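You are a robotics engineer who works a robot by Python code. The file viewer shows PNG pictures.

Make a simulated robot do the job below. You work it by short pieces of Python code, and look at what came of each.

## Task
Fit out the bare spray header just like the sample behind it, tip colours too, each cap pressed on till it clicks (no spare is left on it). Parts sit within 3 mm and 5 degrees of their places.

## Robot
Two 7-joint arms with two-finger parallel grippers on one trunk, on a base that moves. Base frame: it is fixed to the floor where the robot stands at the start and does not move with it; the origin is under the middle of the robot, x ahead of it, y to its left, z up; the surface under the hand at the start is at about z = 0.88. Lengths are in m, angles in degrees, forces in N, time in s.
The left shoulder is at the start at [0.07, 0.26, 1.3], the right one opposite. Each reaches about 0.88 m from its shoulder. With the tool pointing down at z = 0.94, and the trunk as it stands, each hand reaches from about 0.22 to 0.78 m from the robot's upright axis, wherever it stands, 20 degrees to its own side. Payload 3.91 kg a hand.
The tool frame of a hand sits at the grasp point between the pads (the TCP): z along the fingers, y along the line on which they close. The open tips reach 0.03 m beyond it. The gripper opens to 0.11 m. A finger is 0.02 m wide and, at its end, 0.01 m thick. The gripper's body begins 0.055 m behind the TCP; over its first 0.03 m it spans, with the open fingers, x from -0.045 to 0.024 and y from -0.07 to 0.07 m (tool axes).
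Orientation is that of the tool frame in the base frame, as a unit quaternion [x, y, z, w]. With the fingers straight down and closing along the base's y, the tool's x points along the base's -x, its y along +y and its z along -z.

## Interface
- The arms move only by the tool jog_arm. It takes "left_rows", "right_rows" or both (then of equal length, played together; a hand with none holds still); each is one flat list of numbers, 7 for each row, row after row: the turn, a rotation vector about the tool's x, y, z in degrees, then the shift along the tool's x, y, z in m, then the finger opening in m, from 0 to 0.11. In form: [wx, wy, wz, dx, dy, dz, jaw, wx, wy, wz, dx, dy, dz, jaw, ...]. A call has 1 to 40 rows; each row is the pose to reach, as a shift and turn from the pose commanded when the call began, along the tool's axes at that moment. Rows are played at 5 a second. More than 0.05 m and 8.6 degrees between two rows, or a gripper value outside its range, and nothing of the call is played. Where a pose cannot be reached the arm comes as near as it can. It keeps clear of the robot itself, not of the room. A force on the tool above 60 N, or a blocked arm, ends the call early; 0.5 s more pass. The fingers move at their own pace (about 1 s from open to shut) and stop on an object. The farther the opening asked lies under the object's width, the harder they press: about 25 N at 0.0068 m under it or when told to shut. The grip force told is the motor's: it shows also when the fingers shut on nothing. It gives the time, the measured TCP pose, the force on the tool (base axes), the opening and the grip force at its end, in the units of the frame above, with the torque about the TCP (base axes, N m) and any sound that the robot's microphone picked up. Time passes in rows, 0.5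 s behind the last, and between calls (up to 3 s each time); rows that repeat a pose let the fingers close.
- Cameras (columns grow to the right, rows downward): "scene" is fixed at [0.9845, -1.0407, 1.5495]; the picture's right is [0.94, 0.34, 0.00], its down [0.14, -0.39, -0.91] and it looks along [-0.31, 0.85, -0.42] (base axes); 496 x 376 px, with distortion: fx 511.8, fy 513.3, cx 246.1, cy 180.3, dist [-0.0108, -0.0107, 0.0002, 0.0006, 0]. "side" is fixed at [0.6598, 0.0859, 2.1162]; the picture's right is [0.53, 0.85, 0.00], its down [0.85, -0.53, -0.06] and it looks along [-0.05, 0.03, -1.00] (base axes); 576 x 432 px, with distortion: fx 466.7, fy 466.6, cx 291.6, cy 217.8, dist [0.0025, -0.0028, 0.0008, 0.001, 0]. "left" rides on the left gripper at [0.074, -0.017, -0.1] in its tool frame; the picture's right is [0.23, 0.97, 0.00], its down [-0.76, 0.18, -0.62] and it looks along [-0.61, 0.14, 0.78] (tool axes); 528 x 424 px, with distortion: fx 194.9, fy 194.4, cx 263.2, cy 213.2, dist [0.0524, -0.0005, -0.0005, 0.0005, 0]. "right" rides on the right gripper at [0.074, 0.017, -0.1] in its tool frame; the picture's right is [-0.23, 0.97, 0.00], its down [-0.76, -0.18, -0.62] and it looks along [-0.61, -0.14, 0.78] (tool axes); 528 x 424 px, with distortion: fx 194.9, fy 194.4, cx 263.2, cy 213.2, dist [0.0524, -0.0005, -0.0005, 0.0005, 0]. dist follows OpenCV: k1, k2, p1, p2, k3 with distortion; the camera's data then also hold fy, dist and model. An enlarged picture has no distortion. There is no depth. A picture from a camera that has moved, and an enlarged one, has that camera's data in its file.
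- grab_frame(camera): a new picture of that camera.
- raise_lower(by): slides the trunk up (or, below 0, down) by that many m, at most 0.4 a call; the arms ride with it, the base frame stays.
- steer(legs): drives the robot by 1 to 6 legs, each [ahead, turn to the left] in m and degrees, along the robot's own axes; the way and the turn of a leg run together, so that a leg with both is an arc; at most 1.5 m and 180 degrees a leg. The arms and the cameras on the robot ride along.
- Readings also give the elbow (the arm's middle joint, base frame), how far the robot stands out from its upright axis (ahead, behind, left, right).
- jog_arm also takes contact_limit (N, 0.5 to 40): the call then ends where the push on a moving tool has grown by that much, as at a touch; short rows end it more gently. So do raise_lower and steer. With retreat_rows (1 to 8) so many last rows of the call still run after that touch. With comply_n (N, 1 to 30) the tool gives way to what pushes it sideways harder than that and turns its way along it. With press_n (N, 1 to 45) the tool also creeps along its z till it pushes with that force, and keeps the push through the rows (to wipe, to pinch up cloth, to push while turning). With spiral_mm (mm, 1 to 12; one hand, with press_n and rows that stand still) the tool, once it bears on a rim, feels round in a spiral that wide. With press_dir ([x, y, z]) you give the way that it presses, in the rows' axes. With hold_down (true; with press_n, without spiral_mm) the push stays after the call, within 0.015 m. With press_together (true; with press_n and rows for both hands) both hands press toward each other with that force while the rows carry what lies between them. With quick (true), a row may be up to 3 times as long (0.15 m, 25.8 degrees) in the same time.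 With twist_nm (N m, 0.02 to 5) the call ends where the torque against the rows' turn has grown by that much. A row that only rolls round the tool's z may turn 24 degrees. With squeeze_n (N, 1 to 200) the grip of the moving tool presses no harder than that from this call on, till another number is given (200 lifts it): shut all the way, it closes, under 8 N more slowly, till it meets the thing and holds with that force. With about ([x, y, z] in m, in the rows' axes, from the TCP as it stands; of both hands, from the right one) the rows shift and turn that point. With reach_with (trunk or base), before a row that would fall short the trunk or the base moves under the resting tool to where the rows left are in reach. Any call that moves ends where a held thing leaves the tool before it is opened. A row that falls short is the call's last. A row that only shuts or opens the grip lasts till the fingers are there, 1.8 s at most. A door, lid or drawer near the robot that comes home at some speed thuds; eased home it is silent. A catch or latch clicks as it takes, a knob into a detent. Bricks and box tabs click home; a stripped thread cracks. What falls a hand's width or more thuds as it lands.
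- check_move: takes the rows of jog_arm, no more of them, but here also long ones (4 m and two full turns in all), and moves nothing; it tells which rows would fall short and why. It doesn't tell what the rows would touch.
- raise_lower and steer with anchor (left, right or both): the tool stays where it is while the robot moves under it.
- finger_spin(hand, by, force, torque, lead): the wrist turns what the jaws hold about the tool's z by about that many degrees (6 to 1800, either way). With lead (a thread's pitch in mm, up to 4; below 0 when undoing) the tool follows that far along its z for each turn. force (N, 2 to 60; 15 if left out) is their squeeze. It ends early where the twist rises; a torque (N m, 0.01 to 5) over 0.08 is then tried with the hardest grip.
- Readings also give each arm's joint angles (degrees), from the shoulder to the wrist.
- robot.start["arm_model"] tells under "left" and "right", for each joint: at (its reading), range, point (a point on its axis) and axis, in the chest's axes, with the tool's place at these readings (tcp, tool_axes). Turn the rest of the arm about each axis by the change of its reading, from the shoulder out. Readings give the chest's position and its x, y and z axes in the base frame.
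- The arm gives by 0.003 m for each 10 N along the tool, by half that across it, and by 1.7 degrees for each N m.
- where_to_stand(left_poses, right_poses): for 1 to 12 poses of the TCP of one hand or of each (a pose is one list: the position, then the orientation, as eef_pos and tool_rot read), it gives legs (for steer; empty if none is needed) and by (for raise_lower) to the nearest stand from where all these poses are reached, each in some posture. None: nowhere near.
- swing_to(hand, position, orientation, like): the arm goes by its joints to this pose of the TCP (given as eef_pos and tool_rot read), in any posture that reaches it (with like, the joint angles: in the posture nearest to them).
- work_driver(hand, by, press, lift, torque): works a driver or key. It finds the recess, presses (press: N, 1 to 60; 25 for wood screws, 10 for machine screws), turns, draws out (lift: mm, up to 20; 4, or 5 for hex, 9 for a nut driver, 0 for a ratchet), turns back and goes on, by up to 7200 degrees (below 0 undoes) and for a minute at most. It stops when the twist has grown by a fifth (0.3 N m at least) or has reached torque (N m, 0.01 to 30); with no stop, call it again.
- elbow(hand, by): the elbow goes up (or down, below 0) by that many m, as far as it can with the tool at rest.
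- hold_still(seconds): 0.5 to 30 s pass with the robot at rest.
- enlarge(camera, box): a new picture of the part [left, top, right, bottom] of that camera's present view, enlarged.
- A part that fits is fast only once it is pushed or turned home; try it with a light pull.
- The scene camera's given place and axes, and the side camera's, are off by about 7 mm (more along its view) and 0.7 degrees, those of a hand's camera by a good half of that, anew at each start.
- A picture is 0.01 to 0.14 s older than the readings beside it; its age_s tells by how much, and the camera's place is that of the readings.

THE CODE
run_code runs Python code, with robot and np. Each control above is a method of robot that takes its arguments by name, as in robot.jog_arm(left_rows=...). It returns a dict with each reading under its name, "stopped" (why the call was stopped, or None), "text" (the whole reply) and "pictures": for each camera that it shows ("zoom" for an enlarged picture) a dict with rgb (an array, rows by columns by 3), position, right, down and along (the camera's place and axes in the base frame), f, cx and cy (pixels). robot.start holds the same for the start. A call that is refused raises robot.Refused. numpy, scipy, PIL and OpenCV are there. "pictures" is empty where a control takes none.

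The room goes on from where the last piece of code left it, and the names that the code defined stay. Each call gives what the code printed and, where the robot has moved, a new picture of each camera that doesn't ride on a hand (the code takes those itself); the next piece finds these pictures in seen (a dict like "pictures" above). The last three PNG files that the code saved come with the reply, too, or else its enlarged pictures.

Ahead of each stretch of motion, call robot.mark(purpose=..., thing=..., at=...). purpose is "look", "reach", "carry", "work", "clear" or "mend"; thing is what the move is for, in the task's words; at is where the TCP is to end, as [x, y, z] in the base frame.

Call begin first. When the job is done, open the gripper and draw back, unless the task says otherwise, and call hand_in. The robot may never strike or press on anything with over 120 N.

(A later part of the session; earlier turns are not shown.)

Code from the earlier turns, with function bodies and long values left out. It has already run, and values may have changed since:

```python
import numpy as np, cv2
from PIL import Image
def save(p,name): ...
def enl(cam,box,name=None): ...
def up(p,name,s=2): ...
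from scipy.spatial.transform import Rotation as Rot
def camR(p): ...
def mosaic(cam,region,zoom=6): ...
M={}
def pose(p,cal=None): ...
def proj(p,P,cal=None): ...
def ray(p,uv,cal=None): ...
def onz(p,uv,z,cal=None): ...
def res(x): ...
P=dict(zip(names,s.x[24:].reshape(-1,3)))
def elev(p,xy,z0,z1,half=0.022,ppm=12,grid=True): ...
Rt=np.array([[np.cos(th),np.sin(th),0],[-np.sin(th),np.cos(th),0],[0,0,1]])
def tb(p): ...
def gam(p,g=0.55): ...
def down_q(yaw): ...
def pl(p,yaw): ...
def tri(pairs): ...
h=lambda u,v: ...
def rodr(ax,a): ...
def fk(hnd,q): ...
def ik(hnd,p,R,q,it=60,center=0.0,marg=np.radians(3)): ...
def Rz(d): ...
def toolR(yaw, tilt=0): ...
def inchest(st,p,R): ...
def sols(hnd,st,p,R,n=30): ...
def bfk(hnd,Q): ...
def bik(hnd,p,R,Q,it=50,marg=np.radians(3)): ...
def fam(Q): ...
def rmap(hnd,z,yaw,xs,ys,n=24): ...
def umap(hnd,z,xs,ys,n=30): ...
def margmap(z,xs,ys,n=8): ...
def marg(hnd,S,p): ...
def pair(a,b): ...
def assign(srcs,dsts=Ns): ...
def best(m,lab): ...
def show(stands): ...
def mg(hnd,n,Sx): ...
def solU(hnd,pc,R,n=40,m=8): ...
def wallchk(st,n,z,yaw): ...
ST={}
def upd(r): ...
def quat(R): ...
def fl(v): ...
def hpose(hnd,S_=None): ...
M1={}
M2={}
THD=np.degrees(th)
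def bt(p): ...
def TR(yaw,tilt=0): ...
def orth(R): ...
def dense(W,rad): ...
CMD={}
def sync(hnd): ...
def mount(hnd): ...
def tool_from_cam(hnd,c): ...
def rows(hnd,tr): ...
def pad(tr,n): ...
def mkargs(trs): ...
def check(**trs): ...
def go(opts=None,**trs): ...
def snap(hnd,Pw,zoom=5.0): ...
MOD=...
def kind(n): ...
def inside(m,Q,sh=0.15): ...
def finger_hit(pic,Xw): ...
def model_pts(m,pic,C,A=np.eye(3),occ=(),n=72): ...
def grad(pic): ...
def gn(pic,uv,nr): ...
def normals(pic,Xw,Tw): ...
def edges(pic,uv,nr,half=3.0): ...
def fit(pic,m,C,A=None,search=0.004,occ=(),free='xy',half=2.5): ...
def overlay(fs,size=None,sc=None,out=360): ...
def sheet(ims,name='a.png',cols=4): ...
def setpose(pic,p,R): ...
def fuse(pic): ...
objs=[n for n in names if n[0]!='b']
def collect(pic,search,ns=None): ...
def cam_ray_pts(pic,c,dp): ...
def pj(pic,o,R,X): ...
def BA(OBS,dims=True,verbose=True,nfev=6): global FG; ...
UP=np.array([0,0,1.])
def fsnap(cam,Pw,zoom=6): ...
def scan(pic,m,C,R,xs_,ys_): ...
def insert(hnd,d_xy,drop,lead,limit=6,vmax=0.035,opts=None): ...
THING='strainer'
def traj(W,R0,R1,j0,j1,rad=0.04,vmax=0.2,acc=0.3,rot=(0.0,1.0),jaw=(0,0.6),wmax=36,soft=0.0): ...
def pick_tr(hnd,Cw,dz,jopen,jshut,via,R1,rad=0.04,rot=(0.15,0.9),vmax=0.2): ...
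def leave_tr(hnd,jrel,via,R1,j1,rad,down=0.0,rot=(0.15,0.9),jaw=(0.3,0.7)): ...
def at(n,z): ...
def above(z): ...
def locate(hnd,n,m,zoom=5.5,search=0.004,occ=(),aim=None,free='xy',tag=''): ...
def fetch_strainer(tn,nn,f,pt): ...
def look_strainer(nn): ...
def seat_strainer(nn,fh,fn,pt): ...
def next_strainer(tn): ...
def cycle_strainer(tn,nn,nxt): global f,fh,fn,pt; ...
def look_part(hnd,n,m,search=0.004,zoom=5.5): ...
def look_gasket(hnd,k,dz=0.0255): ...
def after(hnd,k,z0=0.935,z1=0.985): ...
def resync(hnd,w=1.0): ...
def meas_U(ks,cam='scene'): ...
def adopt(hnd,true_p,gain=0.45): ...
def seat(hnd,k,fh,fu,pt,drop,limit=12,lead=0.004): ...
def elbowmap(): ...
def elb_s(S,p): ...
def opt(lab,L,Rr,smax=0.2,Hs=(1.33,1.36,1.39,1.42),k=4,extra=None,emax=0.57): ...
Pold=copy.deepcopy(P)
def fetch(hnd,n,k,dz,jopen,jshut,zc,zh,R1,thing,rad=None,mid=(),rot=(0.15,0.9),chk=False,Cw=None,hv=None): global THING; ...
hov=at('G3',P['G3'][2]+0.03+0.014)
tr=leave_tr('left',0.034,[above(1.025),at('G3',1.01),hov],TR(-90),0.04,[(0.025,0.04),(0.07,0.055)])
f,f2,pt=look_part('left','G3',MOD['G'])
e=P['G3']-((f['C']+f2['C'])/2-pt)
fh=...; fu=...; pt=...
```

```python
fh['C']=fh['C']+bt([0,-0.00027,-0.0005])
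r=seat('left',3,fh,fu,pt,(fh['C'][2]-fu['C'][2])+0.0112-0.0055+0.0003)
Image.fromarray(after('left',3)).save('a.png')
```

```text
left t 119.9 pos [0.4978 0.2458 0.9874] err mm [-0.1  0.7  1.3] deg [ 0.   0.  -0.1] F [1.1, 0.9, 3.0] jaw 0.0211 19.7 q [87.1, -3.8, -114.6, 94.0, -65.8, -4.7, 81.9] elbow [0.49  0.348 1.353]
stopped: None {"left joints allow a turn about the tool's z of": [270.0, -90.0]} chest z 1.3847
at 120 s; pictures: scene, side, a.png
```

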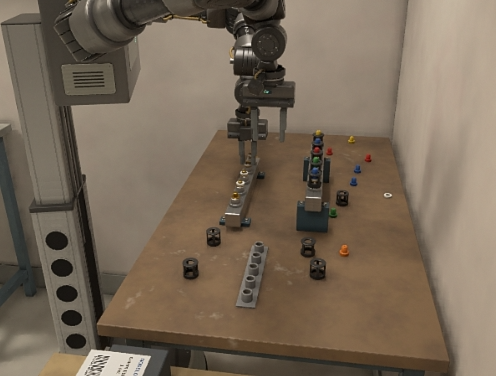

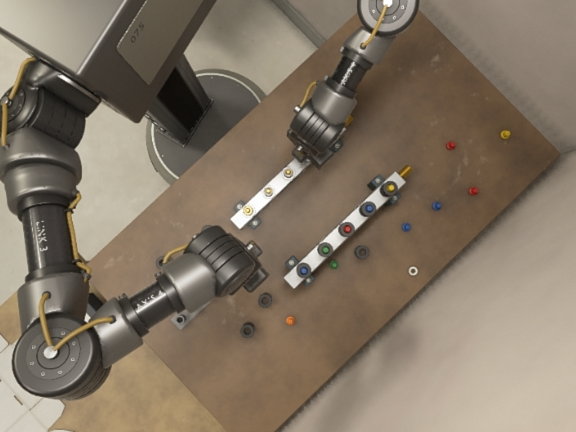

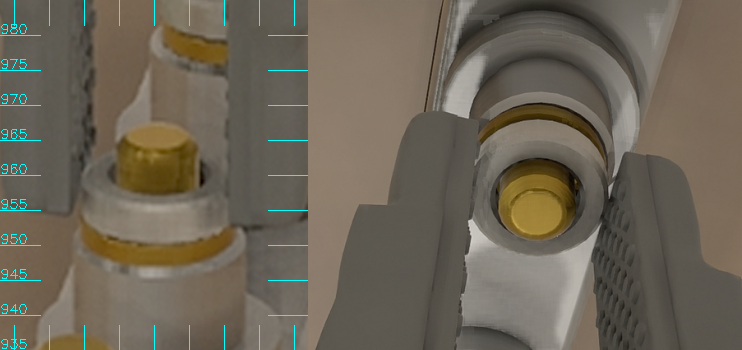

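```python
T={n:tb(P[n]) for n in objs}
def score(Sx,L,Rr,emax=0.57):
    m=np.array([mg('left',n,Sx) for n in L.split()]+[mg('right',n,Sx) for n in Rr.split()]);sc=m.min(0)+0.1*m.mean(0)
    es=np.max([elb_s(Sx,np.r_[T[n][:2],z]) for n in L.split() for z in (0.93,1.02)],0);return np.where(es<emax,sc,-99),m,es
out=[]
ps=np.arange(-35,20,1.5)
for H in(1.34,1.36,1.385):
  for a in np.arange(0.2,0.29,0.01):
    for s in np.arange(0.09,0.18,0.01):
        Sx=np.array([[a,s,p,H] for p in ps]);s1,m1,e1=score(Sx,'Y N4 B1 N3','C3 C4 N3 N4');s2,m2,e2=score(Sx,'G4 N0 B2 Gn N1 R2 N2','C0 C1 C2 N0 N1 N2');i,j=s1.argmax(),s2.argmax()
        out.append((min(s1[i],s2[j]),H,a,s,ps[i],np.round(m1[:,i]).astype(int),round(e1[i],3),ps[j],np.round(m2[:,j]).astype(int),round(e2[j],3)))
for H in(1.34,1.36,1.385):
    for o in sorted([o for o in out if o[1]==H],key=lambda o:-o[0])[:3]:print(*[np.round(v,3) for v in o])
```

```text
10.164 1.34 0.2 0.16 -0.5 [11 12  9 12 12 12 12  9] 0.57 -24.5 [10 10 12 12 12 12 12 12 12 12 12 12  9] 0.525
9.17 1.34 0.2 0.15 -0.5 [10 11 10 12 12 12 12  8] 0.561 -23.0 [10 10 12 12 12 12 12 12 12 12 12 12  9] 0.518
9.054 1.34 0.21 0.15 1.0 [11 11 10 12 12 12 12  8] 0.568 -23.0 [11  8 12 12 12 12 11 12 12 12 12 12  8] 0.526
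9.134 1.36 0.2 0.15 -0.5 [ 9 12  8 12 12 12 12  8] 0.558 -24.5 [10 12 12 12 12 12 12 12 12 12 12 12  8] 0.518
9.024 1.36 0.21 0.15 1.0 [10 11  9 12 12 12 12  8] 0.565 -23.0 [11  8 12 12 12 12 12 12 12 12 12 12  8] 0.524
8.414 1.36 0.2 0.16 -0.5 [ 9 12  7 12 12 12 12  9] 0.567 -24.5 [ 8 10 12 12 12 12 12 12 12 12 12 12  9] 0.522
9.064 1.385 0.2 0.16 -2.0 [11 12  9 12 12 11 12  8] 0.57 -26.0 [10 12 12 11 12 12 12 12 12 10 12 12  8] 0.519
7.998 1.385 0.2 0.15 -2.0 [11 12 10 12 12 10 12  7] 0.561 -24.5 [ 8 12 12 11 12 12 12 12 12 11 12 12  8] 0.512
7.991 1.385 0.23 0.14 4.0 [10 11  8 11 12 12 12  8] 0.562 -21.5 [11  7 12 12 12 12 11 12 12 12 12 12  8] 0.527
at 120 s; pictures: none, as the robot has not moved
```

```python
def base_t():
    x,y,hd=ST['robot x, y, heading'];p=tb([x,y,0]);return p[0],p[1],hd-THD
a0,s0,ps0=base_t();print(a0,s0,ps0)
lift=bt(np.array([a0,s0,0])+Rz(ps0)@np.array([0.44,-0.02,1.12]))
p0,R0,j0=CMD['left']
trL=[(p0,R0,0.034)]+traj([p0,np.r_[p0[:2],1.06],lift],R0,R0,0.034,0.034,rad=[(0.04,0.04)])
c=check(left=trL)
if 'every row' in c['text']:
    robot.mark(purpose='clear',thing='gasket',at=fl(lift));go(left=trL)
    d=np.array([0.215-a0,0.15-s0]);dirn=np.degrees(np.arctan2(d[1],d[0]));L=np.linalg.norm(d)*np.radians(19)/np.sin(np.radians(19))
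    legs=[[0,float(dirn+19-ps0)],[float(L),-38],[0,float(1-(dirn-19))]];print(legs)
    robot.mark(purpose='reach',thing='yellow tip (drive closer)',at=fl(bt(np.array([0.215,0.15,0])+Rz(1)@np.array([0.44,-0.02,1.12]))))
    r=upd(robot.steer(legs=legs));print(r['stopped'],r['t'],base_t(),tb(r['left_eef_pos']),tb(r['right_eef_pos']),tb(r['left_elbow']))
```

```text
0.11689051146638578 0.029425470754547576 15.215070855988165
check {'left': 9} every row is in reach
left t 122.5 pos [0.5103 0.2322 1.12  ] err mm [-0.1 -0.6  0. ] deg [ 0.   0.  -0.1] F [0.3, 0.0, -0.8] jaw 0.0342 0.1 q [103.9, -4.3, -107.8, 100.7, -68.9, 10.2, 89.1] elbow [0.481 0.339 1.463]
stopped: None {"left joints allow a turn about the tool's z of": [270.0, -80.0]} chest z 1.3818
[[0, 54.65025332282257], [0.15833271840992091, -38], [0, -30.865324178810738]]
None 129.1 (np.float64(0.2141225356918911), np.float64(0.147198572373766), np.float64(0.3150708559881643)) [0.6546 0.1285 1.1203] [ 0.6658 -0.1504  1.1687] [0.6511 0.3549 1.4648]
at 129 s; pictures: scene, side
```

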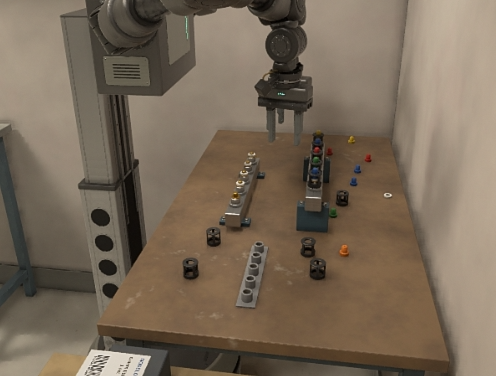

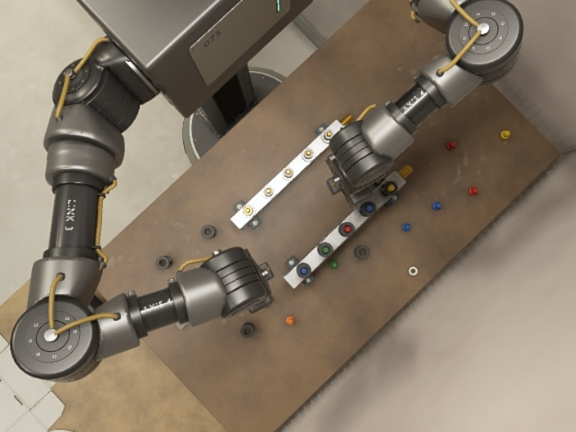

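```python
def after_drive(old_axes):
    o=np.array(old_axes);n=np.array(ST['chest axes']);dh=np.degrees(np.arctan2(n[0,1],n[0,0])-np.arctan2(o[0,1],o[0,0]))
    for hnd in('left','right'):
        Rn=Rz(dh)@CMD[hnd][1];sync(hnd);print(hnd,np.degrees(Rot.from_matrix(CMD[hnd][1]@Rn.T).as_rotvec()));CMD[hnd][1]=Rn
after_drive([[0.8915,0.453,0],[0,0,0],[0,0,0]])
def wall(tr):
    a0,s0,ps=base_t();S_=np.array([[a0,s0,ps,ST['chest position'][2]]])
    es=[elb_s(S_,tb(t[0]))[0] for t in tr];cs=[tb(t[0]+t[1]@[0.1,-0.017,-0.1]) for t in tr]
    print('elbow s max',round(max(es),3),'camera s max',round(max(c[1] for c in cs),3),'camera a max',round(max(c[0] for c in cs),3))
p0,R0,j0=CMD['left']
hov=at('Y',P['Y'][2]+0.03+0.012)
tr=traj([p0,bt([0.75,0.37,1.105]),at('Y',1.0),hov],R0,TR(-10),j0,0.032,rad=[0.12,(0.06,0.04)],rot=(0,0.75),soft=2.5)
wall(tr);c=check(left=tr+[(hov-UP*0.028,TR(-10),0.03)])
```

```text
left [ 0.0285  0.0218 -0.1425]
right [ 0.2263 -0.0661 -0.0585]
elbow s max 0.591 camera s max 0.569 camera a max 0.752
check {'left': 25} every row is in reach
at 129 s; pictures: scene, side
```

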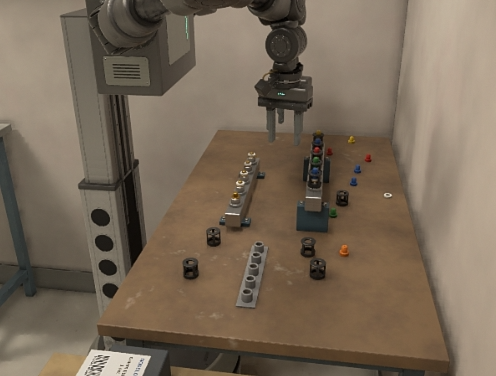

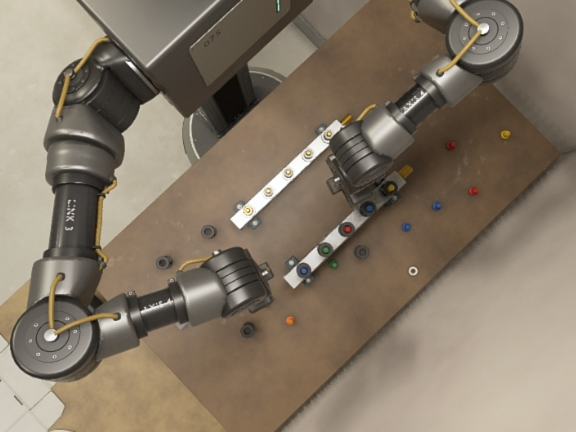

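```python
def simq(hnd,tr,q=None,lock=0.15):
    """follow the rows with least joint motion, to foresee the elbow"""
    q=np.radians(ST[hnd+'_joint angles']) if q is None else q;a0,s0,ps=base_t();H=ST['chest position'][2];out=[]
    for p,R,j in tr:
        pc,Rc=inchest((a0,s0,ps,H),tb(p),Rt@R);q,e,pts=ik(hnd,pc,Rc,q,it=40,marg=np.radians(1));_,_,pts,axs=fk(hnd,q)
        E=Rz(ps)@pts[3]+[a0,s0,H];ax=Rz(ps)@axs[3];out.append(np.r_[np.degrees(q),E[1],E[1]+0.065*abs(ax[1])+0.055*np.sqrt(1-ax[1]**2),e*1000])
    return np.array(out),q
for via in ([[0.75,0.37,1.105],[0.854,0.569,1.0]],[[0.84,0.27,1.11],[0.865,0.45,0.99],[0.854,0.569,0.975]],[[0.82,0.26,1.11],[0.86,0.40,1.0],[0.856,0.56,0.97]]):
    tr=traj([p0]+[bt(v) for v in via]+[hov],R0,TR(-10),j0,0.032,rad=[0.1]*(len(via)-1)+[(0.05,0.025)],rot=(0,0.8),soft=2.5)
    wall(tr);o,_=simq('left',tr);print(len(tr),o[:,7].max(),o[:,8].max(),o[:,9].max(),np.round(o[-1,:7]))
```

```text
elbow s max 0.591 camera s max 0.57 camera a max 0.752
23 0.5906223844714966 0.6660178892648405 0.08993441098672195 [  81.   24. -125.   37.  -57.   24.  102.]
elbow s max 0.545 camera s max 0.569 camera a max 0.761
23 0.5485366810009309 0.627363953412775 0.0963760404962768 [  80.   24. -123.   35.  -59.   23.  100.]
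elbow s max 0.54 camera s max 0.569 camera a max 0.757
23 0.544415824878832 0.6233618421226566 0.09777155938038228 [  80.   24. -123.   35.  -59.   23.  101.]
at 129 s; pictures: none, as the robot has not moved
```

```python
tr=traj([p0]+[bt(v) for v in [[0.84,0.27,1.11],[0.865,0.45,0.99],[0.854,0.569,0.975]]]+[hov],R0,TR(-10),j0,0.032,rad=[0.1,0.1,(0.05,0.025)],rot=(0,0.8),soft=2.5)
c=check(left=tr)
if 'every row' in c['text']:
    robot.mark(purpose='reach',thing='yellow tip',at=fl(hov));r=go(left=tr)
    f,f2,pt=look_part('left','Y',MOD['tip'],search=0.005)
    sheet([overlay(f,out=500)])
```

```text
check {'left': 23} every row is in reach
left t 133.9 pos [0.7241 0.73   0.9452] err mm [ 1.9  1.3 -0.1] deg [-0.2  0.2 -0.4] F [0.2, 0.4, -0.8] jaw 0.0322 0.0 q [79.3, 23.4, -121.3, 33.5, -60.3, 22.9, 98.2] elbow [0.63  0.533 1.301]
stopped: None {"left joints allow a turn about the tool's z of": [290.0, -90.0]} chest z 1.3833
0.96 148 [ 0.8709  0.4305 41.6365] tool-cmd [ 0.9456 -0.4094 -0.3649]
0.98 148 [ 1.0088  0.3988 41.3171] tool-cmd [ 1.0857 -0.4043 -0.6849]
at 134 s; pictures: scene, side, a.png
```

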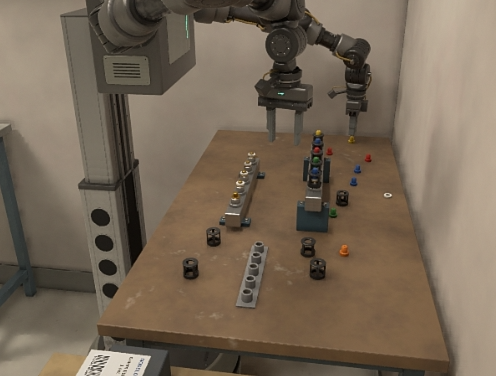

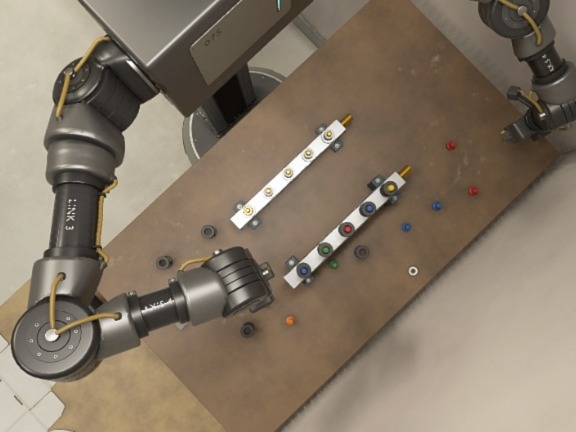

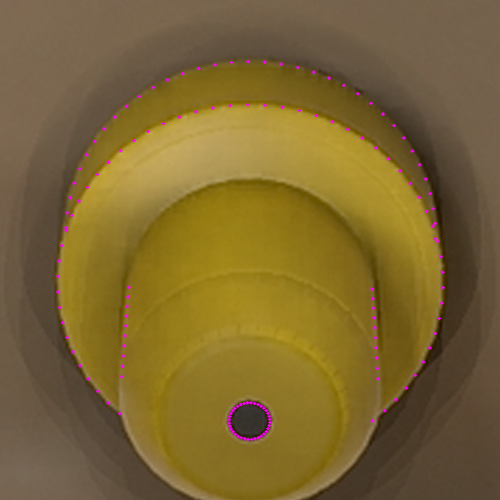

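```python
MOD['boss']=dict(sol=MOD['T']['sol']+[(11,-11.2,-5.9,6.5)],cir=[(5.9,-1.8),(4.11,0),(10.9,-14.1)],lin=[(5.9,-5.5,-2.2),(11,-13.8,-11.5)])
def meas_boss(ks):
    ims=[]
    for k in ks:
        zs=snap('scene',P['U%d'%k]-UP*0.01,8);U0=P['N%d'%k]+[0,0,0.0142];oc=[(MOD['U'],P['U%d'%(k-1)],np.eye(3))] if k else []
        fn=fit(zs,MOD['N'],P['N%d'%k],search=0.001,occ=[(MOD['boss'],U0,np.eye(3))]+oc)
        fu=fit(zs,MOD['boss'],U0,search=0.0015,occ=oc);d=tb(fu['C']-U0)-[0.0001,-0.0004,0]
        print(k,'port',np.round(tb(fn['C']-P['N%d'%k])*1000,2),'boss',round(fu['q'],2),np.round(d*1000,2))
        d[1]*=0.7;d[:2]*=min(1,0.001/np.linalg.norm(d[:2]));P['U%d'%k]=U0+bt(d);ims.append(overlay(fu,out=220))
    return ims
sheet(meas_boss([1,2,3,4]))
adopt('left',P['Y']-((f['C']+f2['C'])/2-pt),0.6)
hv=at('U4',1.010)
a,b=pick_tr('left',P['Y'],0.0155,0.03,0.008,[above(0.965),bt([0.85,0.43,1.0]),bt([0.70,0.31,1.05]),np.r_[hv[:2],1.04],hv],TR(-90),rad=[(0.03,0.04),0.07,0.07,(0.04,0.022)])
wall(b);o,_=simq('left',a+b);print(len(a+b),o[:,7].max(),o[:,8].max(),o[:,9].max(),np.round(o[-1,:7]));c=check(left=a+b)
```

```text
1 port [ 0.03 -0.47  0.  ] boss 0.82 [0.46 0.47 0.  ]
2 port [ 0.04 -0.58  0.  ] boss 0.82 [-0.48 -0.67  0.  ]
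3 port [ 0.17 -0.76  0.  ] boss 0.79 [-0.12 -0.78  0.  ]
4 port [ 0.14 -0.43  0.  ] boss 0.81 [ 0.67 -0.47  0.  ]
elbow s max 0.547 camera s max 0.569 camera a max 0.752
30 0.5488863302500502 0.6246463333999108 0.09211623068030568 [  85.    3. -111.  125.  -75.  -16.  121.]
check {'left': 30} every row is in reach
at 134 s; pictures: scene, side, a.png
```

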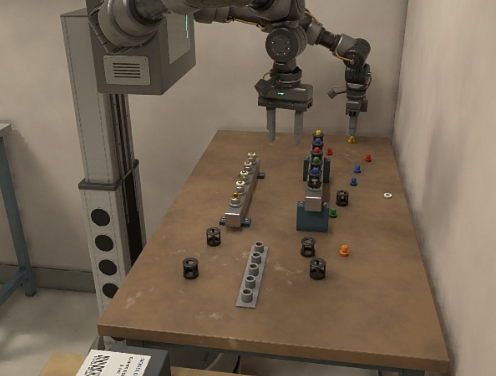

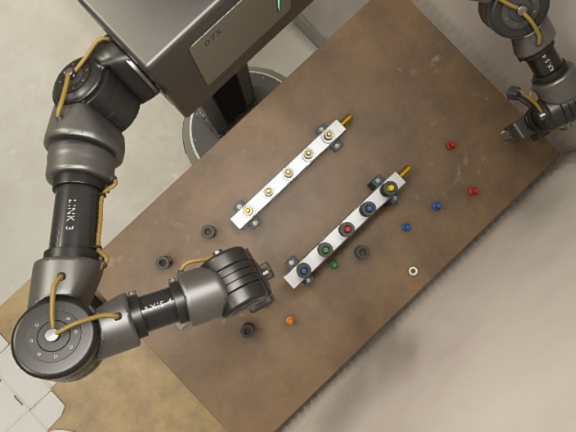

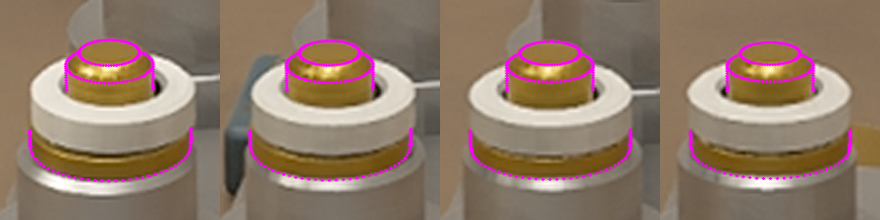

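```python
def boxpts(lo,hi,st=0.006):
    g=[np.linspace(a,b,max(2,int(np.ceil((b-a)/st))+1)) for a,b in zip(lo,hi)];G=np.array(np.meshgrid(*g,indexing='ij')).reshape(3,-1).T
    return G[((G==lo)|(G==hi)).any(1)]
def cylpts(r,z0,z1,st=0.008):
    a=np.linspace(0,2*np.pi,40);return np.array([[rr*np.cos(t),rr*np.sin(t),z] for z in np.linspace(z0,z1,int((z1-z0)/st)+2) for rr in ((r,r*0.7) if z==z1 else (r,)) for t in a])
def handpts(hnd,w,held=0.0,rh=0.011):
    sg=-1 if hnd=='left' else 1;L=[]
    for s_ in(1,-1):L+=[boxpts([-0.011,w/2,0.008],[0.011,w/2+0.011,0.03])*[1,s_,1],boxpts([-0.013,w/2,-0.055],[0.013,w/2+0.016,0.008])*[1,s_,1]]
    L+=[boxpts([-0.024,-0.056,-0.095],[0.024,0.056,-0.055]),boxpts([-0.046,-0.022,-0.1],[-0.024,0.022,-0.055]),cylpts(0.043,-0.15,-0.095),cylpts(0.068,-0.245,-0.14),boxpts([0.062,0.017*sg-0.02,-0.13],[0.102,0.017*sg+0.02,-0.088]),boxpts([0.04,0.017*sg-0.015,-0.125],[0.07,0.017*sg+0.015,-0.105])]
    if held:L.append(cylpts(rh,0.02,held))
    return np.vstack(L)
GONE={'G0','G1','G2','G3','T0','T1','T2','T3','T4'};TOP={k:0.9665 for k in range(5)}
def clear(hnd,tr,held=0.0,rh=0.011,skip=(),start=None):
    best={}
    seq=[start or tuple(CMD[hnd])]+list(tr);fine=[]
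    for u,v in zip(seq[:-1],seq[1:]):
        for t in(0.25,0.5,0.75,1):fine.append((u[0]*(1-t)+v[0]*t,orth(u[1]*(1-t)+v[1]*t),u[2]*(1-t)+v[2]*t))
    HP={}
    for i,(p,R,j) in enumerate(fine):
        key=round(j,3)
        if key not in HP:HP[key]=handpts(hnd,max(j,0.014),held,rh)
        X=(p+HP[key]@R.T)@Rt.T
        def bx(lo,hi):return np.linalg.norm(np.maximum(np.maximum(np.array(lo)-X,X-np.array(hi)),0),axis=1).min()
        def cy(c,r,zt):return np.hypot(np.maximum(np.hypot(X[:,0]-c[0],X[:,1]-c[1])-r,0),np.maximum(X[:,2]-zt,0)).min()
        D={'sample':min([bx([0.7195,-0.112,0.955],[0.754,0.256,0.992]),bx([0.727,0.25,0.96],[0.746,0.288,0.984]),bx([0.695,-0.09,0.88],[0.778,-0.066,0.96]),bx([0.695,0.209,0.88],[0.778,0.233,0.96])]+[min(cy(T['S%d'%k],0.0175,1.034),cy(T['S%d'%k],0.007,1.045)) for k in range(5)]),
           'header':min([bx([0.52,-0.112,0.88],[0.554,0.29,0.932])]+[cy(T['N%d'%k],0.0175,TOP[k]) for k in range(5) if 'N%d'%k not in skip]),
           'parts':min([1]+[cy(T[n],0.0175 if n[0]=='C' else 0.011,T[n][2]) for n in objs if n not in GONE and n not in skip and n[0] not in 'NS']),
           'back':1.003-X[:,0].max(),'leftwall':0.675-X[:,1].max()}
        for k,v in D.items():
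            if v<best.get(k,(9,))[0]:best[k]=(v,i//4)
    print('clear mm',{k:(int(round(v[0]*1000)),v[1]) for k,v in best.items()});return min(v[0] for v in best.values())
m=clear('left',a+b,0.039,skip=('Y','N4'))
def look_tip(hnd,k,Ch=None,A=None):
    z,pt,Rtl=locate(hnd,'U%d'%k,None,aim=CMD[hnd][0]+CMD[hnd][1]@[0,0,0.042]);I3=np.eye(3)
    C0=pt+Rtl@([0,0,0.0155] if Ch is None else Ch)
    fh=fit(z,MOD['tip'],C0,search=0.0025);fh2=fit(z,MOD['tip'],fh['C'],search=0,free='xyzt');occ=[(MOD['tip'],fh['C'],I3)]
    fn=fit(z,MOD['N'],P['N%d'%k],search=0.003,occ=occ+[(MOD['boss'],P['U%d'%k],I3)])
    fu=dict(C=fn['C']+P['U%d'%k]-P['N%d'%k])
    for lab,q in(('held',fh),('held zt',fh2),('port',fn)):print(lab,round(q['q'],2),q['n'],(q['C']-pt)@Rtl*1000,np.round(np.degrees(tb(q['A'][:,2])[:2]),1))
    print('tool-cmd',tb(P['N%d'%k]-(fn['C']-pt)-CMD[hnd][0])*1000,'offset',tb(fu['C']-fh['C'])*1000)
    zs=snap('scene',P['U%d'%k]+[0,0,0.008],8)
    fs=fit(zs,dict(sol=MOD['tip']['sol'],cir=[(1.1,-0.2),(10.95,-22.7)],lin=[(11,-22,-17)]),fh['C']-fu['C']+P['U%d'%k],search=0.002)
    if fs:print('scene: offset',round(fs['q'],2),tb(P['U%d'%k]+bt([0.0001,-0.0004,0])-fs['C'])*1000)
    Image.fromarray(np.hstack([elev(zs,P['U%d'%k][:2],0.95,1.0,ppm=8),overlay([fh,fn],out=400)])).save('a.png')
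    return fh,fn,fu,pt
if m>0.012:
    THING='yellow tip';robot.mark(purpose='carry',thing=THING,at=fl(hv));go(left=a+b);GONE.add('Y')
    fh,fn,fu,pt=look_tip('left',4)
```

```text
clear mm {'sample': (32, 19), 'header': (39, 29), 'parts': (70, 13), 'back': (81, 0), 'leftwall': (38, 4)}
left t 140.8 pos [0.485  0.3152 1.0116] err mm [0.5 0.7 1.6] deg [-0.  -0.  -0.3] F [0.6, -0.6, -0.9] jaw 0.0136 16.0 q [89.5, 0.6, -116.5, 125.8, -68.3, -15.5, 121.8] elbow [0.661 0.386 1.364]
stopped: None {"left joints allow a turn about the tool's z of": [290.0, -50.0]} chest z 1.3835
held 0.96 69 [-0.175  -0.2505 15.4999] [0. 0.]
held zt 0.91 68 [ 0.5949 -0.4528 14.1105] [-0.1  0.4]
port 0.82 92 [ 0.1134  0.0477 58.7853] [0. 0.]
tool-cmd [-0.7345  0.1965  0.7444] offset [  0.9828  -0.0285 -29.0852]
scene: offset 0.92 [  1.0884  -0.099  -29.0852]
at 141 s; pictures: scene, side, a.png
```

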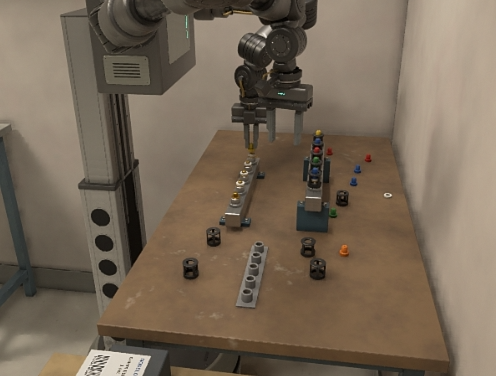

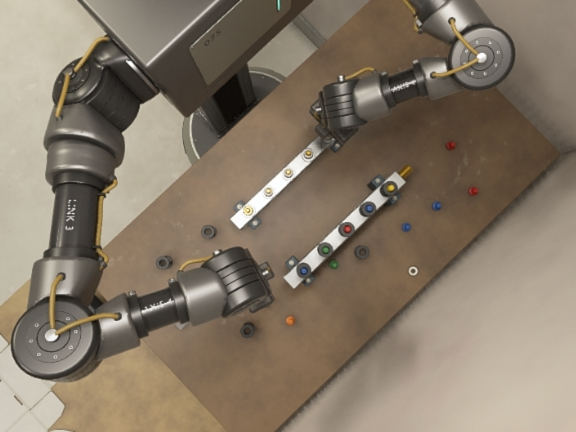

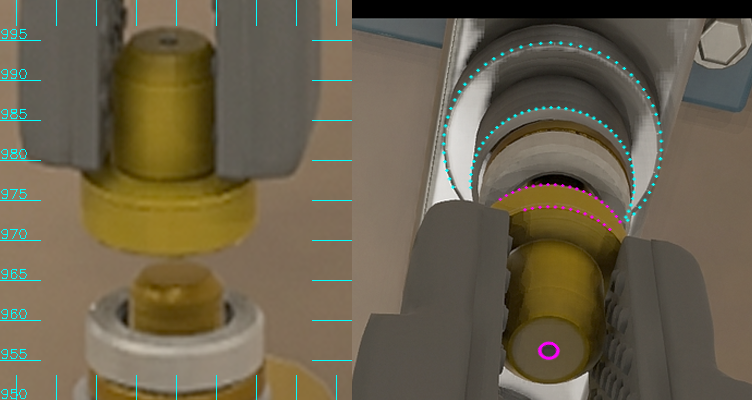

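```python
def seat_tip(hnd,k,fh,fu,pt):
    r=seat(hnd,k,fh,fu,pt,(fh['C'][2]-fu['C'][2])-0.0175+0.0007,limit=12,lead=0.004)
    Image.fromarray(after(hnd,k,0.94,0.99)).save('a.png');return r
r=seat_tip('left',4,fh,fu,pt)
```

```text
left t 141.9 pos [0.4832 0.316  0.9999] err mm [-1.5  1.3  1.4] deg [ 0.  -0.2 -0.3] F [0.4, 0.8, 4.8] jaw 0.0136 16.2 q [88.0, 0.6, -117.4, 124.6, -68.1, -16.9, 120.6] elbow [0.662 0.39  1.357]
stopped: None {"left joints allow a turn about the tool's z of": [290.0, -50.0]} chest z 1.3836
at 142 s; pictures: scene, side, a.png
```

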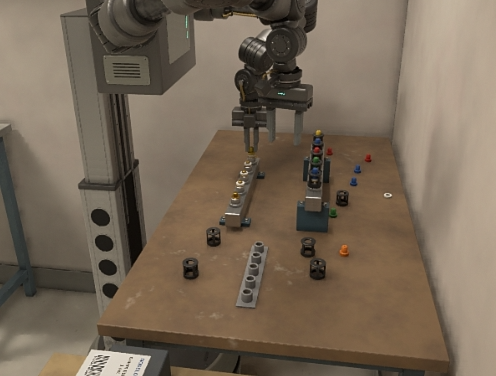

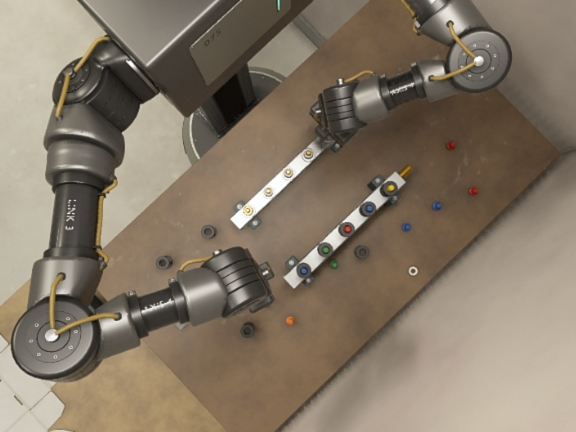

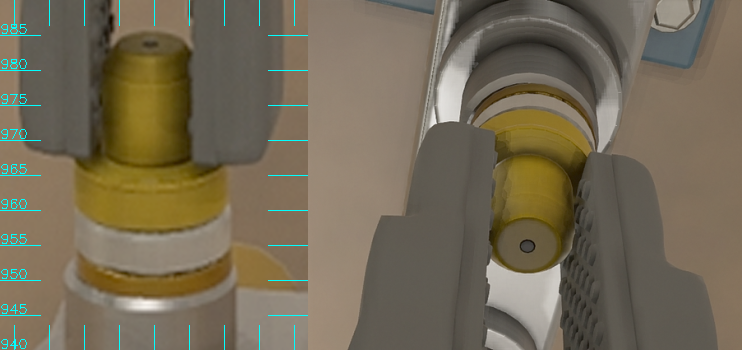

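```python
TOP[4]=0.984
hov=at('B1',P['B1'][2]+0.03+0.012)
tr=leave_tr('left',0.028,[above(1.04),bt([0.71,0.305,1.055]),at('B1',1.04),hov],TR(-90),0.032,[(0.02,0.03),0.08,(0.06,0.07)])
m=clear('left',tr,skip=('N4','B1'));wall(tr);c=check(left=tr+[(hov-UP*0.028,TR(-90),0.03)])
if m>0.012 and 'every row' in c['text']:
    robot.mark(purpose='reach',thing='blue tip',at=fl(hov));r=go(left=tr)
    f,f2,pt=look_part('left','B1',MOD['tip'],search=0.005)
    sheet([overlay(f,out=300)])
```

```text
clear mm {'sample': (35, 11), 'header': (36, 0), 'parts': (77, 21), 'back': (70, 18), 'leftwall': (269, 11)}
elbow s max 0.504 camera s max 0.404 camera a max 0.848
check {'left': 23} every row is in reach
left t 147.3 pos [0.7864 0.4693 0.9457] err mm [-0.4 -0.5  0.4] deg [-0.1  0.2 -0.3] F [-0.7, 0.9, -0.2] jaw 0.0325 0.0 q [82.3, -1.1, -130.0, 39.4, -56.5, 24.1, 50.0] elbow [0.658 0.38  1.309]
stopped: None {"left joints allow a turn about the tool's z of": [230.0, -150.0]} chest z 1.3818
0.92 148 [ 0.5195  1.1696 41.7465] tool-cmd [-0.9411 -0.5208 -0.2477]
0.91 148 [ 0.764   1.1158 41.2119] tool-cmd [-0.8915 -0.7654 -0.7827]
at 147 s; pictures: scene, side, a.png
```

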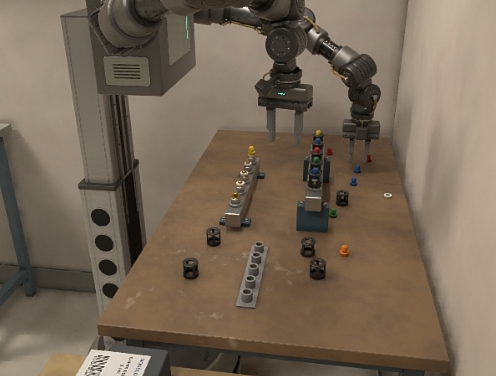

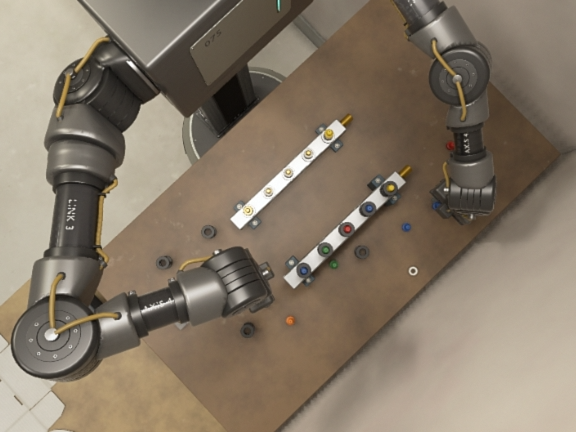

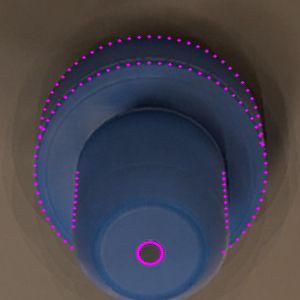

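```python
import colorsys
for n in ['S0','S3','B1','B2','S1','Gn','S2','R1','R2','S4','Y','O']:
    o,_=pose(M['scene']);d=o-P[n];d[2]=0;d/=np.linalg.norm(d);u=proj(M['scene'],P[n]+d*0.007-UP*0.007).astype(int)
    c=M['scene']['rgb'][u[1]-3:u[1]+4,u[0]-5:u[0]+6].reshape(-1,3).mean(0);print(n,np.round(c).astype(int),round(colorsys.rgb_to_hsv(*c)[0]*360),end='; ')
adopt('left',P['B1']-((f['C']+f2['C'])/2-pt),0.6)
hv=at('U3',1.010)
a,b=pick_tr('left',P['B1'],0.0155,0.03,0.008,[above(1.05),bt([0.70,0.295,1.07]),np.r_[hv[:2],1.055],hv],TR(-90),rad=[(0.09,0.06),0.08,(0.05,0.035)])
m=clear('left',a+b,0.039,skip=('B1','N3'));c=check(left=a+b)
if m>0.012 and 'every row' in c['text']:
    THING='blue tip';robot.mark(purpose='carry',thing=THING,at=fl(hv));go(left=a+b);GONE.add('B1')
    fh,fn,fu,pt=look_tip('left',3)
```

```text
S0 [28 46 76] 217; S3 [34 56 94] 217; B1 [36 58 95] 218; B2 [32 50 81] 218; S1 [36 70 32] 113; Gn [34 61 27] 107; S2 [116  27  21] 4; R1 [132  32  24] 5; R2 [125  29  22] 4; S4 [154 122  20] 46; Y [164 128  22] 45; O [133  64  18] 24; clear mm {'sample': (39, 17), 'header': (39, 28), 'parts': (74, 4), 'back': (70, 4), 'leftwall': (271, 4)}
check {'left': 29} every row is in reach
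left t 154.1 pos [0.498  0.2474 1.0098] err mm [ 0.2  1.8 -0.2] deg [-0.   0.2 -0.3] F [0.5, 0.6, -0.3] jaw 0.013 16.6 q [87.7, -8.4, -112.6, 115.5, -70.5, -11.2, 121.7] elbow [0.655 0.328 1.356]
stopped: None {"left joints allow a turn about the tool's z of": [300.0, -50.0]} chest z 1.385
held 0.94 72 [ 0.9631 -0.2805 15.5012] [0. 0.]
held zt 0.97 72 [ 2.0934 -0.5151 13.7687] [-0.2  1.4]
port 0.76 88 [-0.1781  0.4308 57.7606] [0. 0.]
tool-cmd [-0.1145  0.7085 -0.3195] offset [  0.4432  -1.6773 -28.0619]
scene: offset 0.83 [  0.2447  -1.0078 -28.0619]
at 154 s; pictures: scene, side, a.png
```

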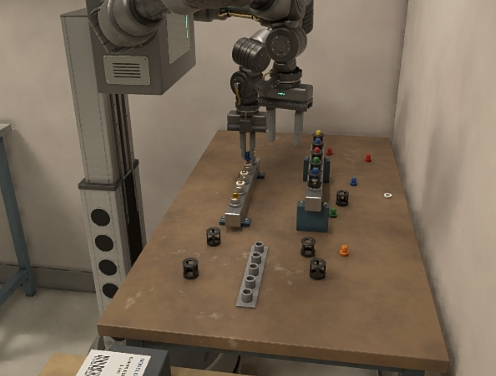

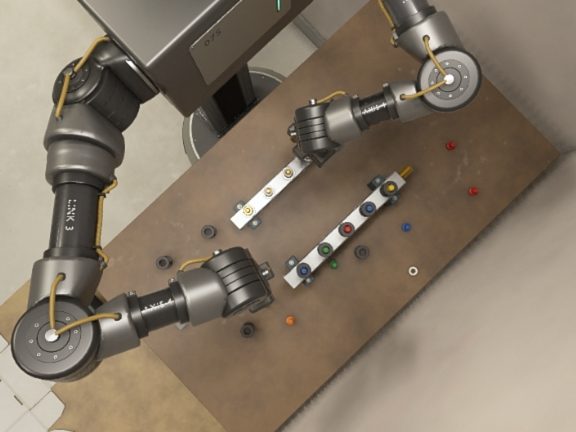

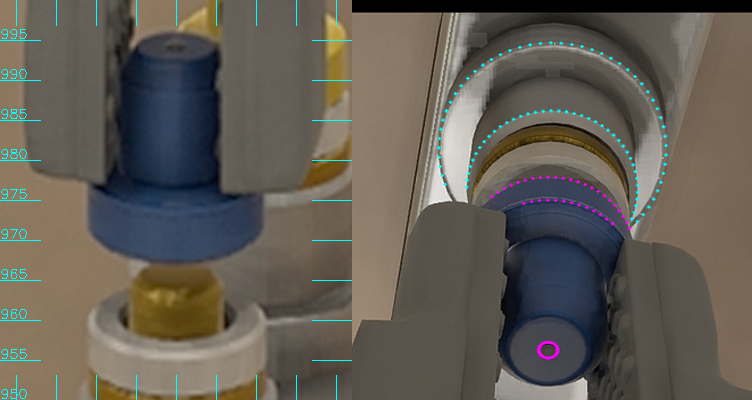

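```python
fh['C']=fh['C']+bt([0.0001,-0.0002,0])
r=seat_tip('left',3,fh,fu,pt)
```

```text
left t 155.2 pos [0.4983 0.2445 1.0005] err mm [ 0.1 -0.4  2.1] deg [-0.1  0.2 -0.3] F [0.4, -1.7, 1.6] jaw 0.013 16.7 q [86.7, -8.8, -114.4, 113.9, -69.1, -12.3, 120.4] elbow [0.652 0.326 1.355]
stopped: None {"left joints allow a turn about the tool's z of": [300.0, -50.0]} chest z 1.3873
at 155 s; pictures: scene, side, a.png
```

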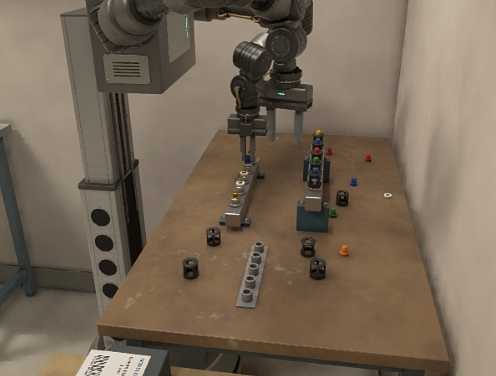

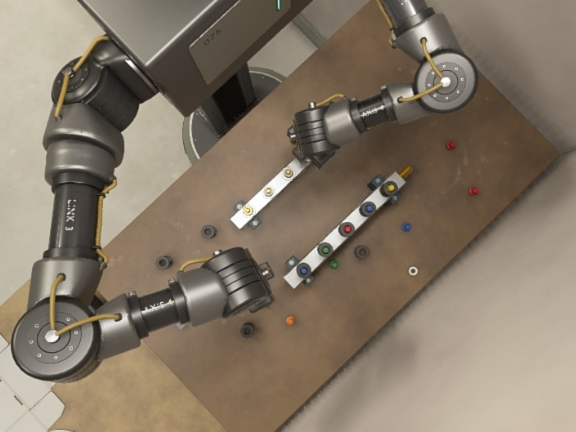

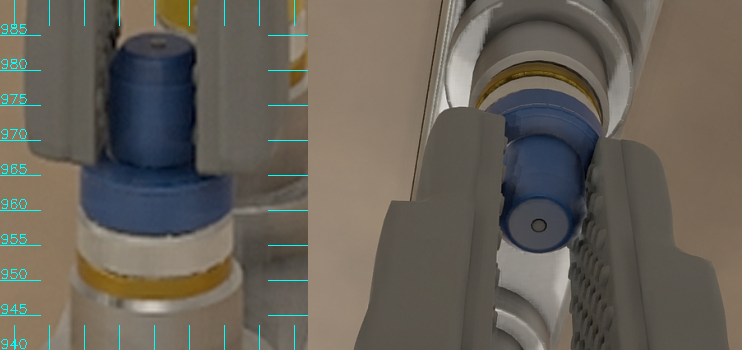

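```python
TOP[3]=0.984
a0,s0,ps0=base_t()
parkL=bt(np.array([a0,s0,0])+Rz(ps0)@np.array([0.55,0.22,1.12]))
p0,R0,j0=CMD['left']
trL=[(p0,R0,0.028)]+traj([p0,np.r_[p0[:2],1.09],parkL],R0,TR(-60),0.028,0.036,rad=[(0.055,0.08)],rot=(0.2,1))
hov=at('C3',P['C3'][2]+0.03+0.012);p0,R0,j0=CMD['right']
trR=traj([p0,at('C3',1.06),hov],R0,TR(90),j0,0.054,rad=0.07,soft=2.5)
m=min(clear('left',trL,skip=('N3',)),clear('right',trR,skip=('C3',)));wall(trL);c=check(left=trL,right=trR+[(hov-UP*0.044,TR(90),0.05)])
if m>0.012 and 'every row' in c['text']:
    robot.mark(purpose='reach',thing='cap',at=fl(hov));r=go(left=trL,right=trR)
    f,f2,pt=look_part('right','C3',MOD['C'],search=0.005,zoom=3.6)
    sheet([overlay(f,out=500)])
```

```text
clear mm {'sample': (66, 10), 'header': (36, 0), 'parts': (191, 16), 'back': (172, 16), 'leftwall': (215, 16)}
clear mm {'sample': (122, 2), 'header': (197, 1), 'parts': (58, 14), 'back': (178, 10), 'leftwall': (758, 0)}
elbow s max 0.553 camera s max 0.448 camera a max 0.698
check {'left': 17, 'right': 16} every row is in reach
left t 159.1 pos [0.674  0.5172 1.1203] err mm [1.  1.3 0.3] deg [-0.3  0.1 -0.3] F [0.7, 0.0, 0.9] jaw 0.0353 0.0 q [104.7, 26.0, -116.4, 95.9, -68.8, 11.4, 98.4] elbow [0.626 0.551 1.462]
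right t 159.1 pos [ 0.7983 -0.1223  0.958 ] err mm [0.5 1.  0.4] deg [ 0.2  0.1 -0.4] F [-0.2, -0.1, 0.1] jaw 0.054 0.0 q [88.5, 43.7, -126.2, 78.9, -53.0, 5.9, 38.1] elbow [ 0.579 -0.353  1.363]
stopped: None {"left joints allow a turn about the tool's z of": [280.0, -70.0], "right joints allow a turn about the tool's z of": [150.0, -220.0]} chest z 1.387
0.87 180 [ 2.3005  0.0662 42.399 ] tool-cmd [0.1377 2.0751 0.4104]
0.86 180 [ 1.9559  0.0073 43.1634] tool-cmd [0.0775 1.7269 1.1731]
at 159 s; pictures: scene, side, a.png
```

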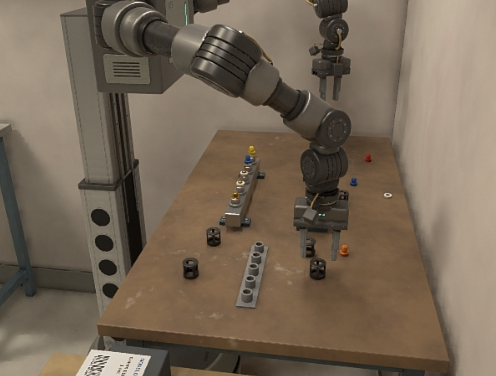

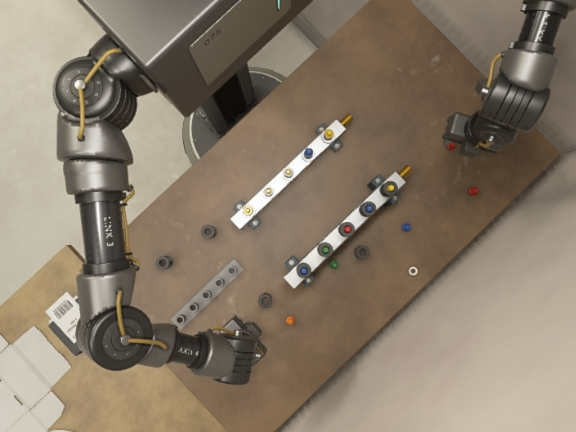

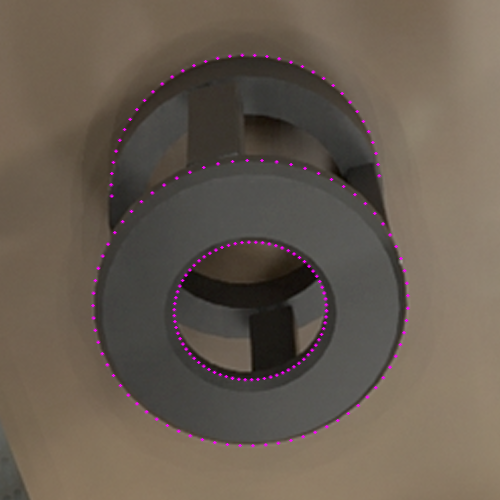

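```python
MOD['C']['cir']=[(17.25,-0.7),(8.45,-0.65),(17.2,-34.3)];MOD['C']['sol']=[(17.2,-3,-0.7,8.5),(17.2,-34.5,-26,12.9)]
def post_angle(pic,C,show=False):
    o,_=pose(pic);best=[]
    for ph in np.arange(0,90,1.0):
        X=[];
        for k in range(4):
            Rk=Rz(THD+ph+90*k)
            for t in(-3,3):X+=[Rk@np.array([16.8,t,z]) for z in np.linspace(-24,-6,10)]
        X=np.array(X);ol=(o-C)*1000;D=ol-X;D/=np.linalg.norm(D,axis=1,keepdims=True)
        vis=~inside(MOD['C'],X[:,None]+D[:,None]*np.arange(0.3,60,0.5)[None,:,None],-0.3).any(1)&((X[:,:2]@ol[:2])/np.linalg.norm(ol[:2])>4)
        if 'st' in pic:vis&=~finger_hit(pic,C+X/1000)
        if vis.sum()<5:best.append(0);continue
        uv,nr=normals(pic,C+X[vis]/1000,np.tile(UP,(vis.sum(),1)));best.append(np.minimum(gn(pic,uv[:,None],nr[:,None]),5).sum()/(vis.sum()+5))
    b=np.array(best);b=(b+np.roll(b,1)+np.roll(b,-1))/3;return int(b.argmax()),round(float(b.max()),1)
for n in ['C0','C1','C2','C3','C4']:print(n,[post_angle(pc,P[n]) for pc in(M['scene'],M['right'],M1['right'],M2['right']) if (proj(pc,P[n])>30).all() and (proj(pc,P[n])<np.array(pc['rgb'].shape[1::-1])-30).all()])
print('C3 close',post_angle(f['pic'],f['C']))
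for n in ['S0','S1','S2','S3']:print(n,[post_angle(pc,P[n]-UP*0.0115) for pc in(M['scene'],M1['left'])])
f=fit(f['pic'],MOD['C'],f['C'],search=0.001);f2=fit(f['pic'],MOD['C'],f['C'],search=0,free='xyz')
for q in(f,f2):print(q['q'],(q['C']-pt)@CMD['right'][1]*1000)
sheet([cv2.resize(elev(M['scene'],P[n],0.872,0.93,ppm=5,grid=False),(220,290)) for n in ['C0','C1','C2','C3','C4']],cols=5)
for n in ['C0','C1','C2','C3','C4']:d=tb(pose(M['scene'])[0]-P[n]);print(n,'view from',round(np.degrees(np.arctan2(d[1],d[0]))))
```

```text
C0 [(15, 3.7), (16, 3.4), (15, 2.9), (14, 3.5)]
C1 [(45, 3.3), (43, 3.2), (45, 3.5)]
C2 [(48, 3.5), (47, 2.9), (48, 3.2), (47, 3.9)]
C3 [(1, 3.3), (89, 3.3), (0, 3.6), (2, 3.5)]
C4 [(62, 3.6), (33, 0.6), (22, 2.4), (69, 3.4)]
C3 close (0, 3.1)
S0 [(45, 3.9), (46, 3.1)]
S1 [(45, 3.3), (45, 3.8)]
S2 [(45, 3.3), (45, 2.9)]
S3 [(46, 3.1), (45, 1.9)]
0.8651685393258427 [ 2.0782  0.1414 42.4104]
0.8932584269662921 [ 2.2814  0.1688 41.9864]
C0 view from -76
C1 view from -73
C2 view from -89
C3 view from -90
C4 view from -93
at 159 s; pictures: a.png
```

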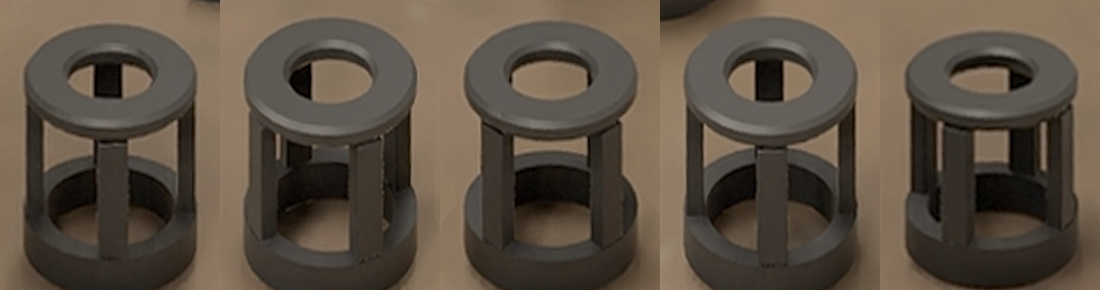

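```python
POST=dict(C0=15,C1=45,C2=48,C3=0.5,C4=63)
adopt('right',P['C3']-((f['C']+f2['C'])/2-pt),0.7)
hv=at('N4',1.011)
a,b=pick_tr('right',P['C3'],-0.0019,0.05,0.022,[above(0.985),bt([0.60,-0.13,1.06]),np.r_[hv[:2],1.06],hv],TR(134.5),rad=[(0.045,0.06),0.1,(0.06,0.03)],rot=(0.2,0.85))
b=[(p,R,0.022) for p,R,j in b];bb=[(p,R,0.034) for p,R,j in a[-1:]+b]
m=clear('right',a[:-1]+bb,0.034,0.0175,skip=('C3','N4'));c=check(right=a+b+[(hv-UP*0.045,TR(134.5),0.022)])
def look_cap(hnd,k):
    z,pt,Rtl=locate(hnd,'N%d'%k,None,zoom=3.2,aim=CMD[hnd][0]-UP*0.036);I3=np.eye(3)
    fh=fit(z,MOD['C'],pt+Rtl@[0,0,-0.0019],search=0.0025);fh2=fit(z,MOD['C'],fh['C'],search=0,free='xyzt');occ=[(dict(sol=[(17.2,-34.5,0,0)]),fh['C'],I3)]
    fn=fit(z,MOD['N'],P['N%d'%k],search=0.003,occ=occ+[(MOD['boss'],P['U%d'%k],I3)])
    for lab,q in(('held',fh),('held zt',fh2),('port',fn)):print(lab,round(q['q'],2),q['n'],(q['C']-pt)@Rtl*1000,np.round(np.degrees(tb(q['A'][:,2])[:2]),1))
    print('tool-cmd',tb(P['N%d'%k]-(fn['C']-pt)-CMD[hnd][0])*1000,'offset',tb(fn['C']-fh['C'])*1000)
    zs=snap('scene',P['N%d'%k]+[0,0,0.025],7);zs.pop('st')
    Image.fromarray(np.hstack([elev(zs,P['N%d'%k][:2],0.935,1.02,half=0.028,ppm=6)[:510],overlay([fh,fn],out=510)])).save('a.png')
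    return fh,fh2,fn,pt
if m>0.012 and 'every row' in c['text']:
    THING='cap';robot.mark(purpose='carry',thing=THING,at=fl(hv));go(right=a+b);GONE.add('C3')
    fh,fh2,fn,pt=look_cap('right',4)
```

```text
clear mm {'sample': (67, 17), 'header': (27, 32), 'parts': (50, 12), 'back': (178, 0), 'leftwall': (396, 30)}
check {'right': 35} every row is in reach
right t 166.7 pos [0.4836 0.315  1.0119] err mm [-0.1  0.4  0.9] deg [ 0.3 -0.1 -0.1] F [-0.2, -0.6, -0.3] jaw 0.034 24.8 q [89.1, -15.7, -112.7, 107.2, -68.4, -7.7, 77.6] elbow [0.64  0.02  1.364]
stopped: None {"right joints allow a turn about the tool's z of": [90.0, -250.0]} chest z 1.3849
held 0.86 156 [ 1.6249 -0.0541 -1.9055] [0. 0.]
held zt 0.87 156 [ 1.8089  0.026  -2.2135] [-0.3 -0.1]
port 0.94 72 [ 0.427   0.0295 59.6641] [0. 0.]
tool-cmd [-0.4324 -0.1269  0.6232] offset [ -0.7385   1.264  -61.5639]
at 167 s; pictures: scene, side, a.png
```

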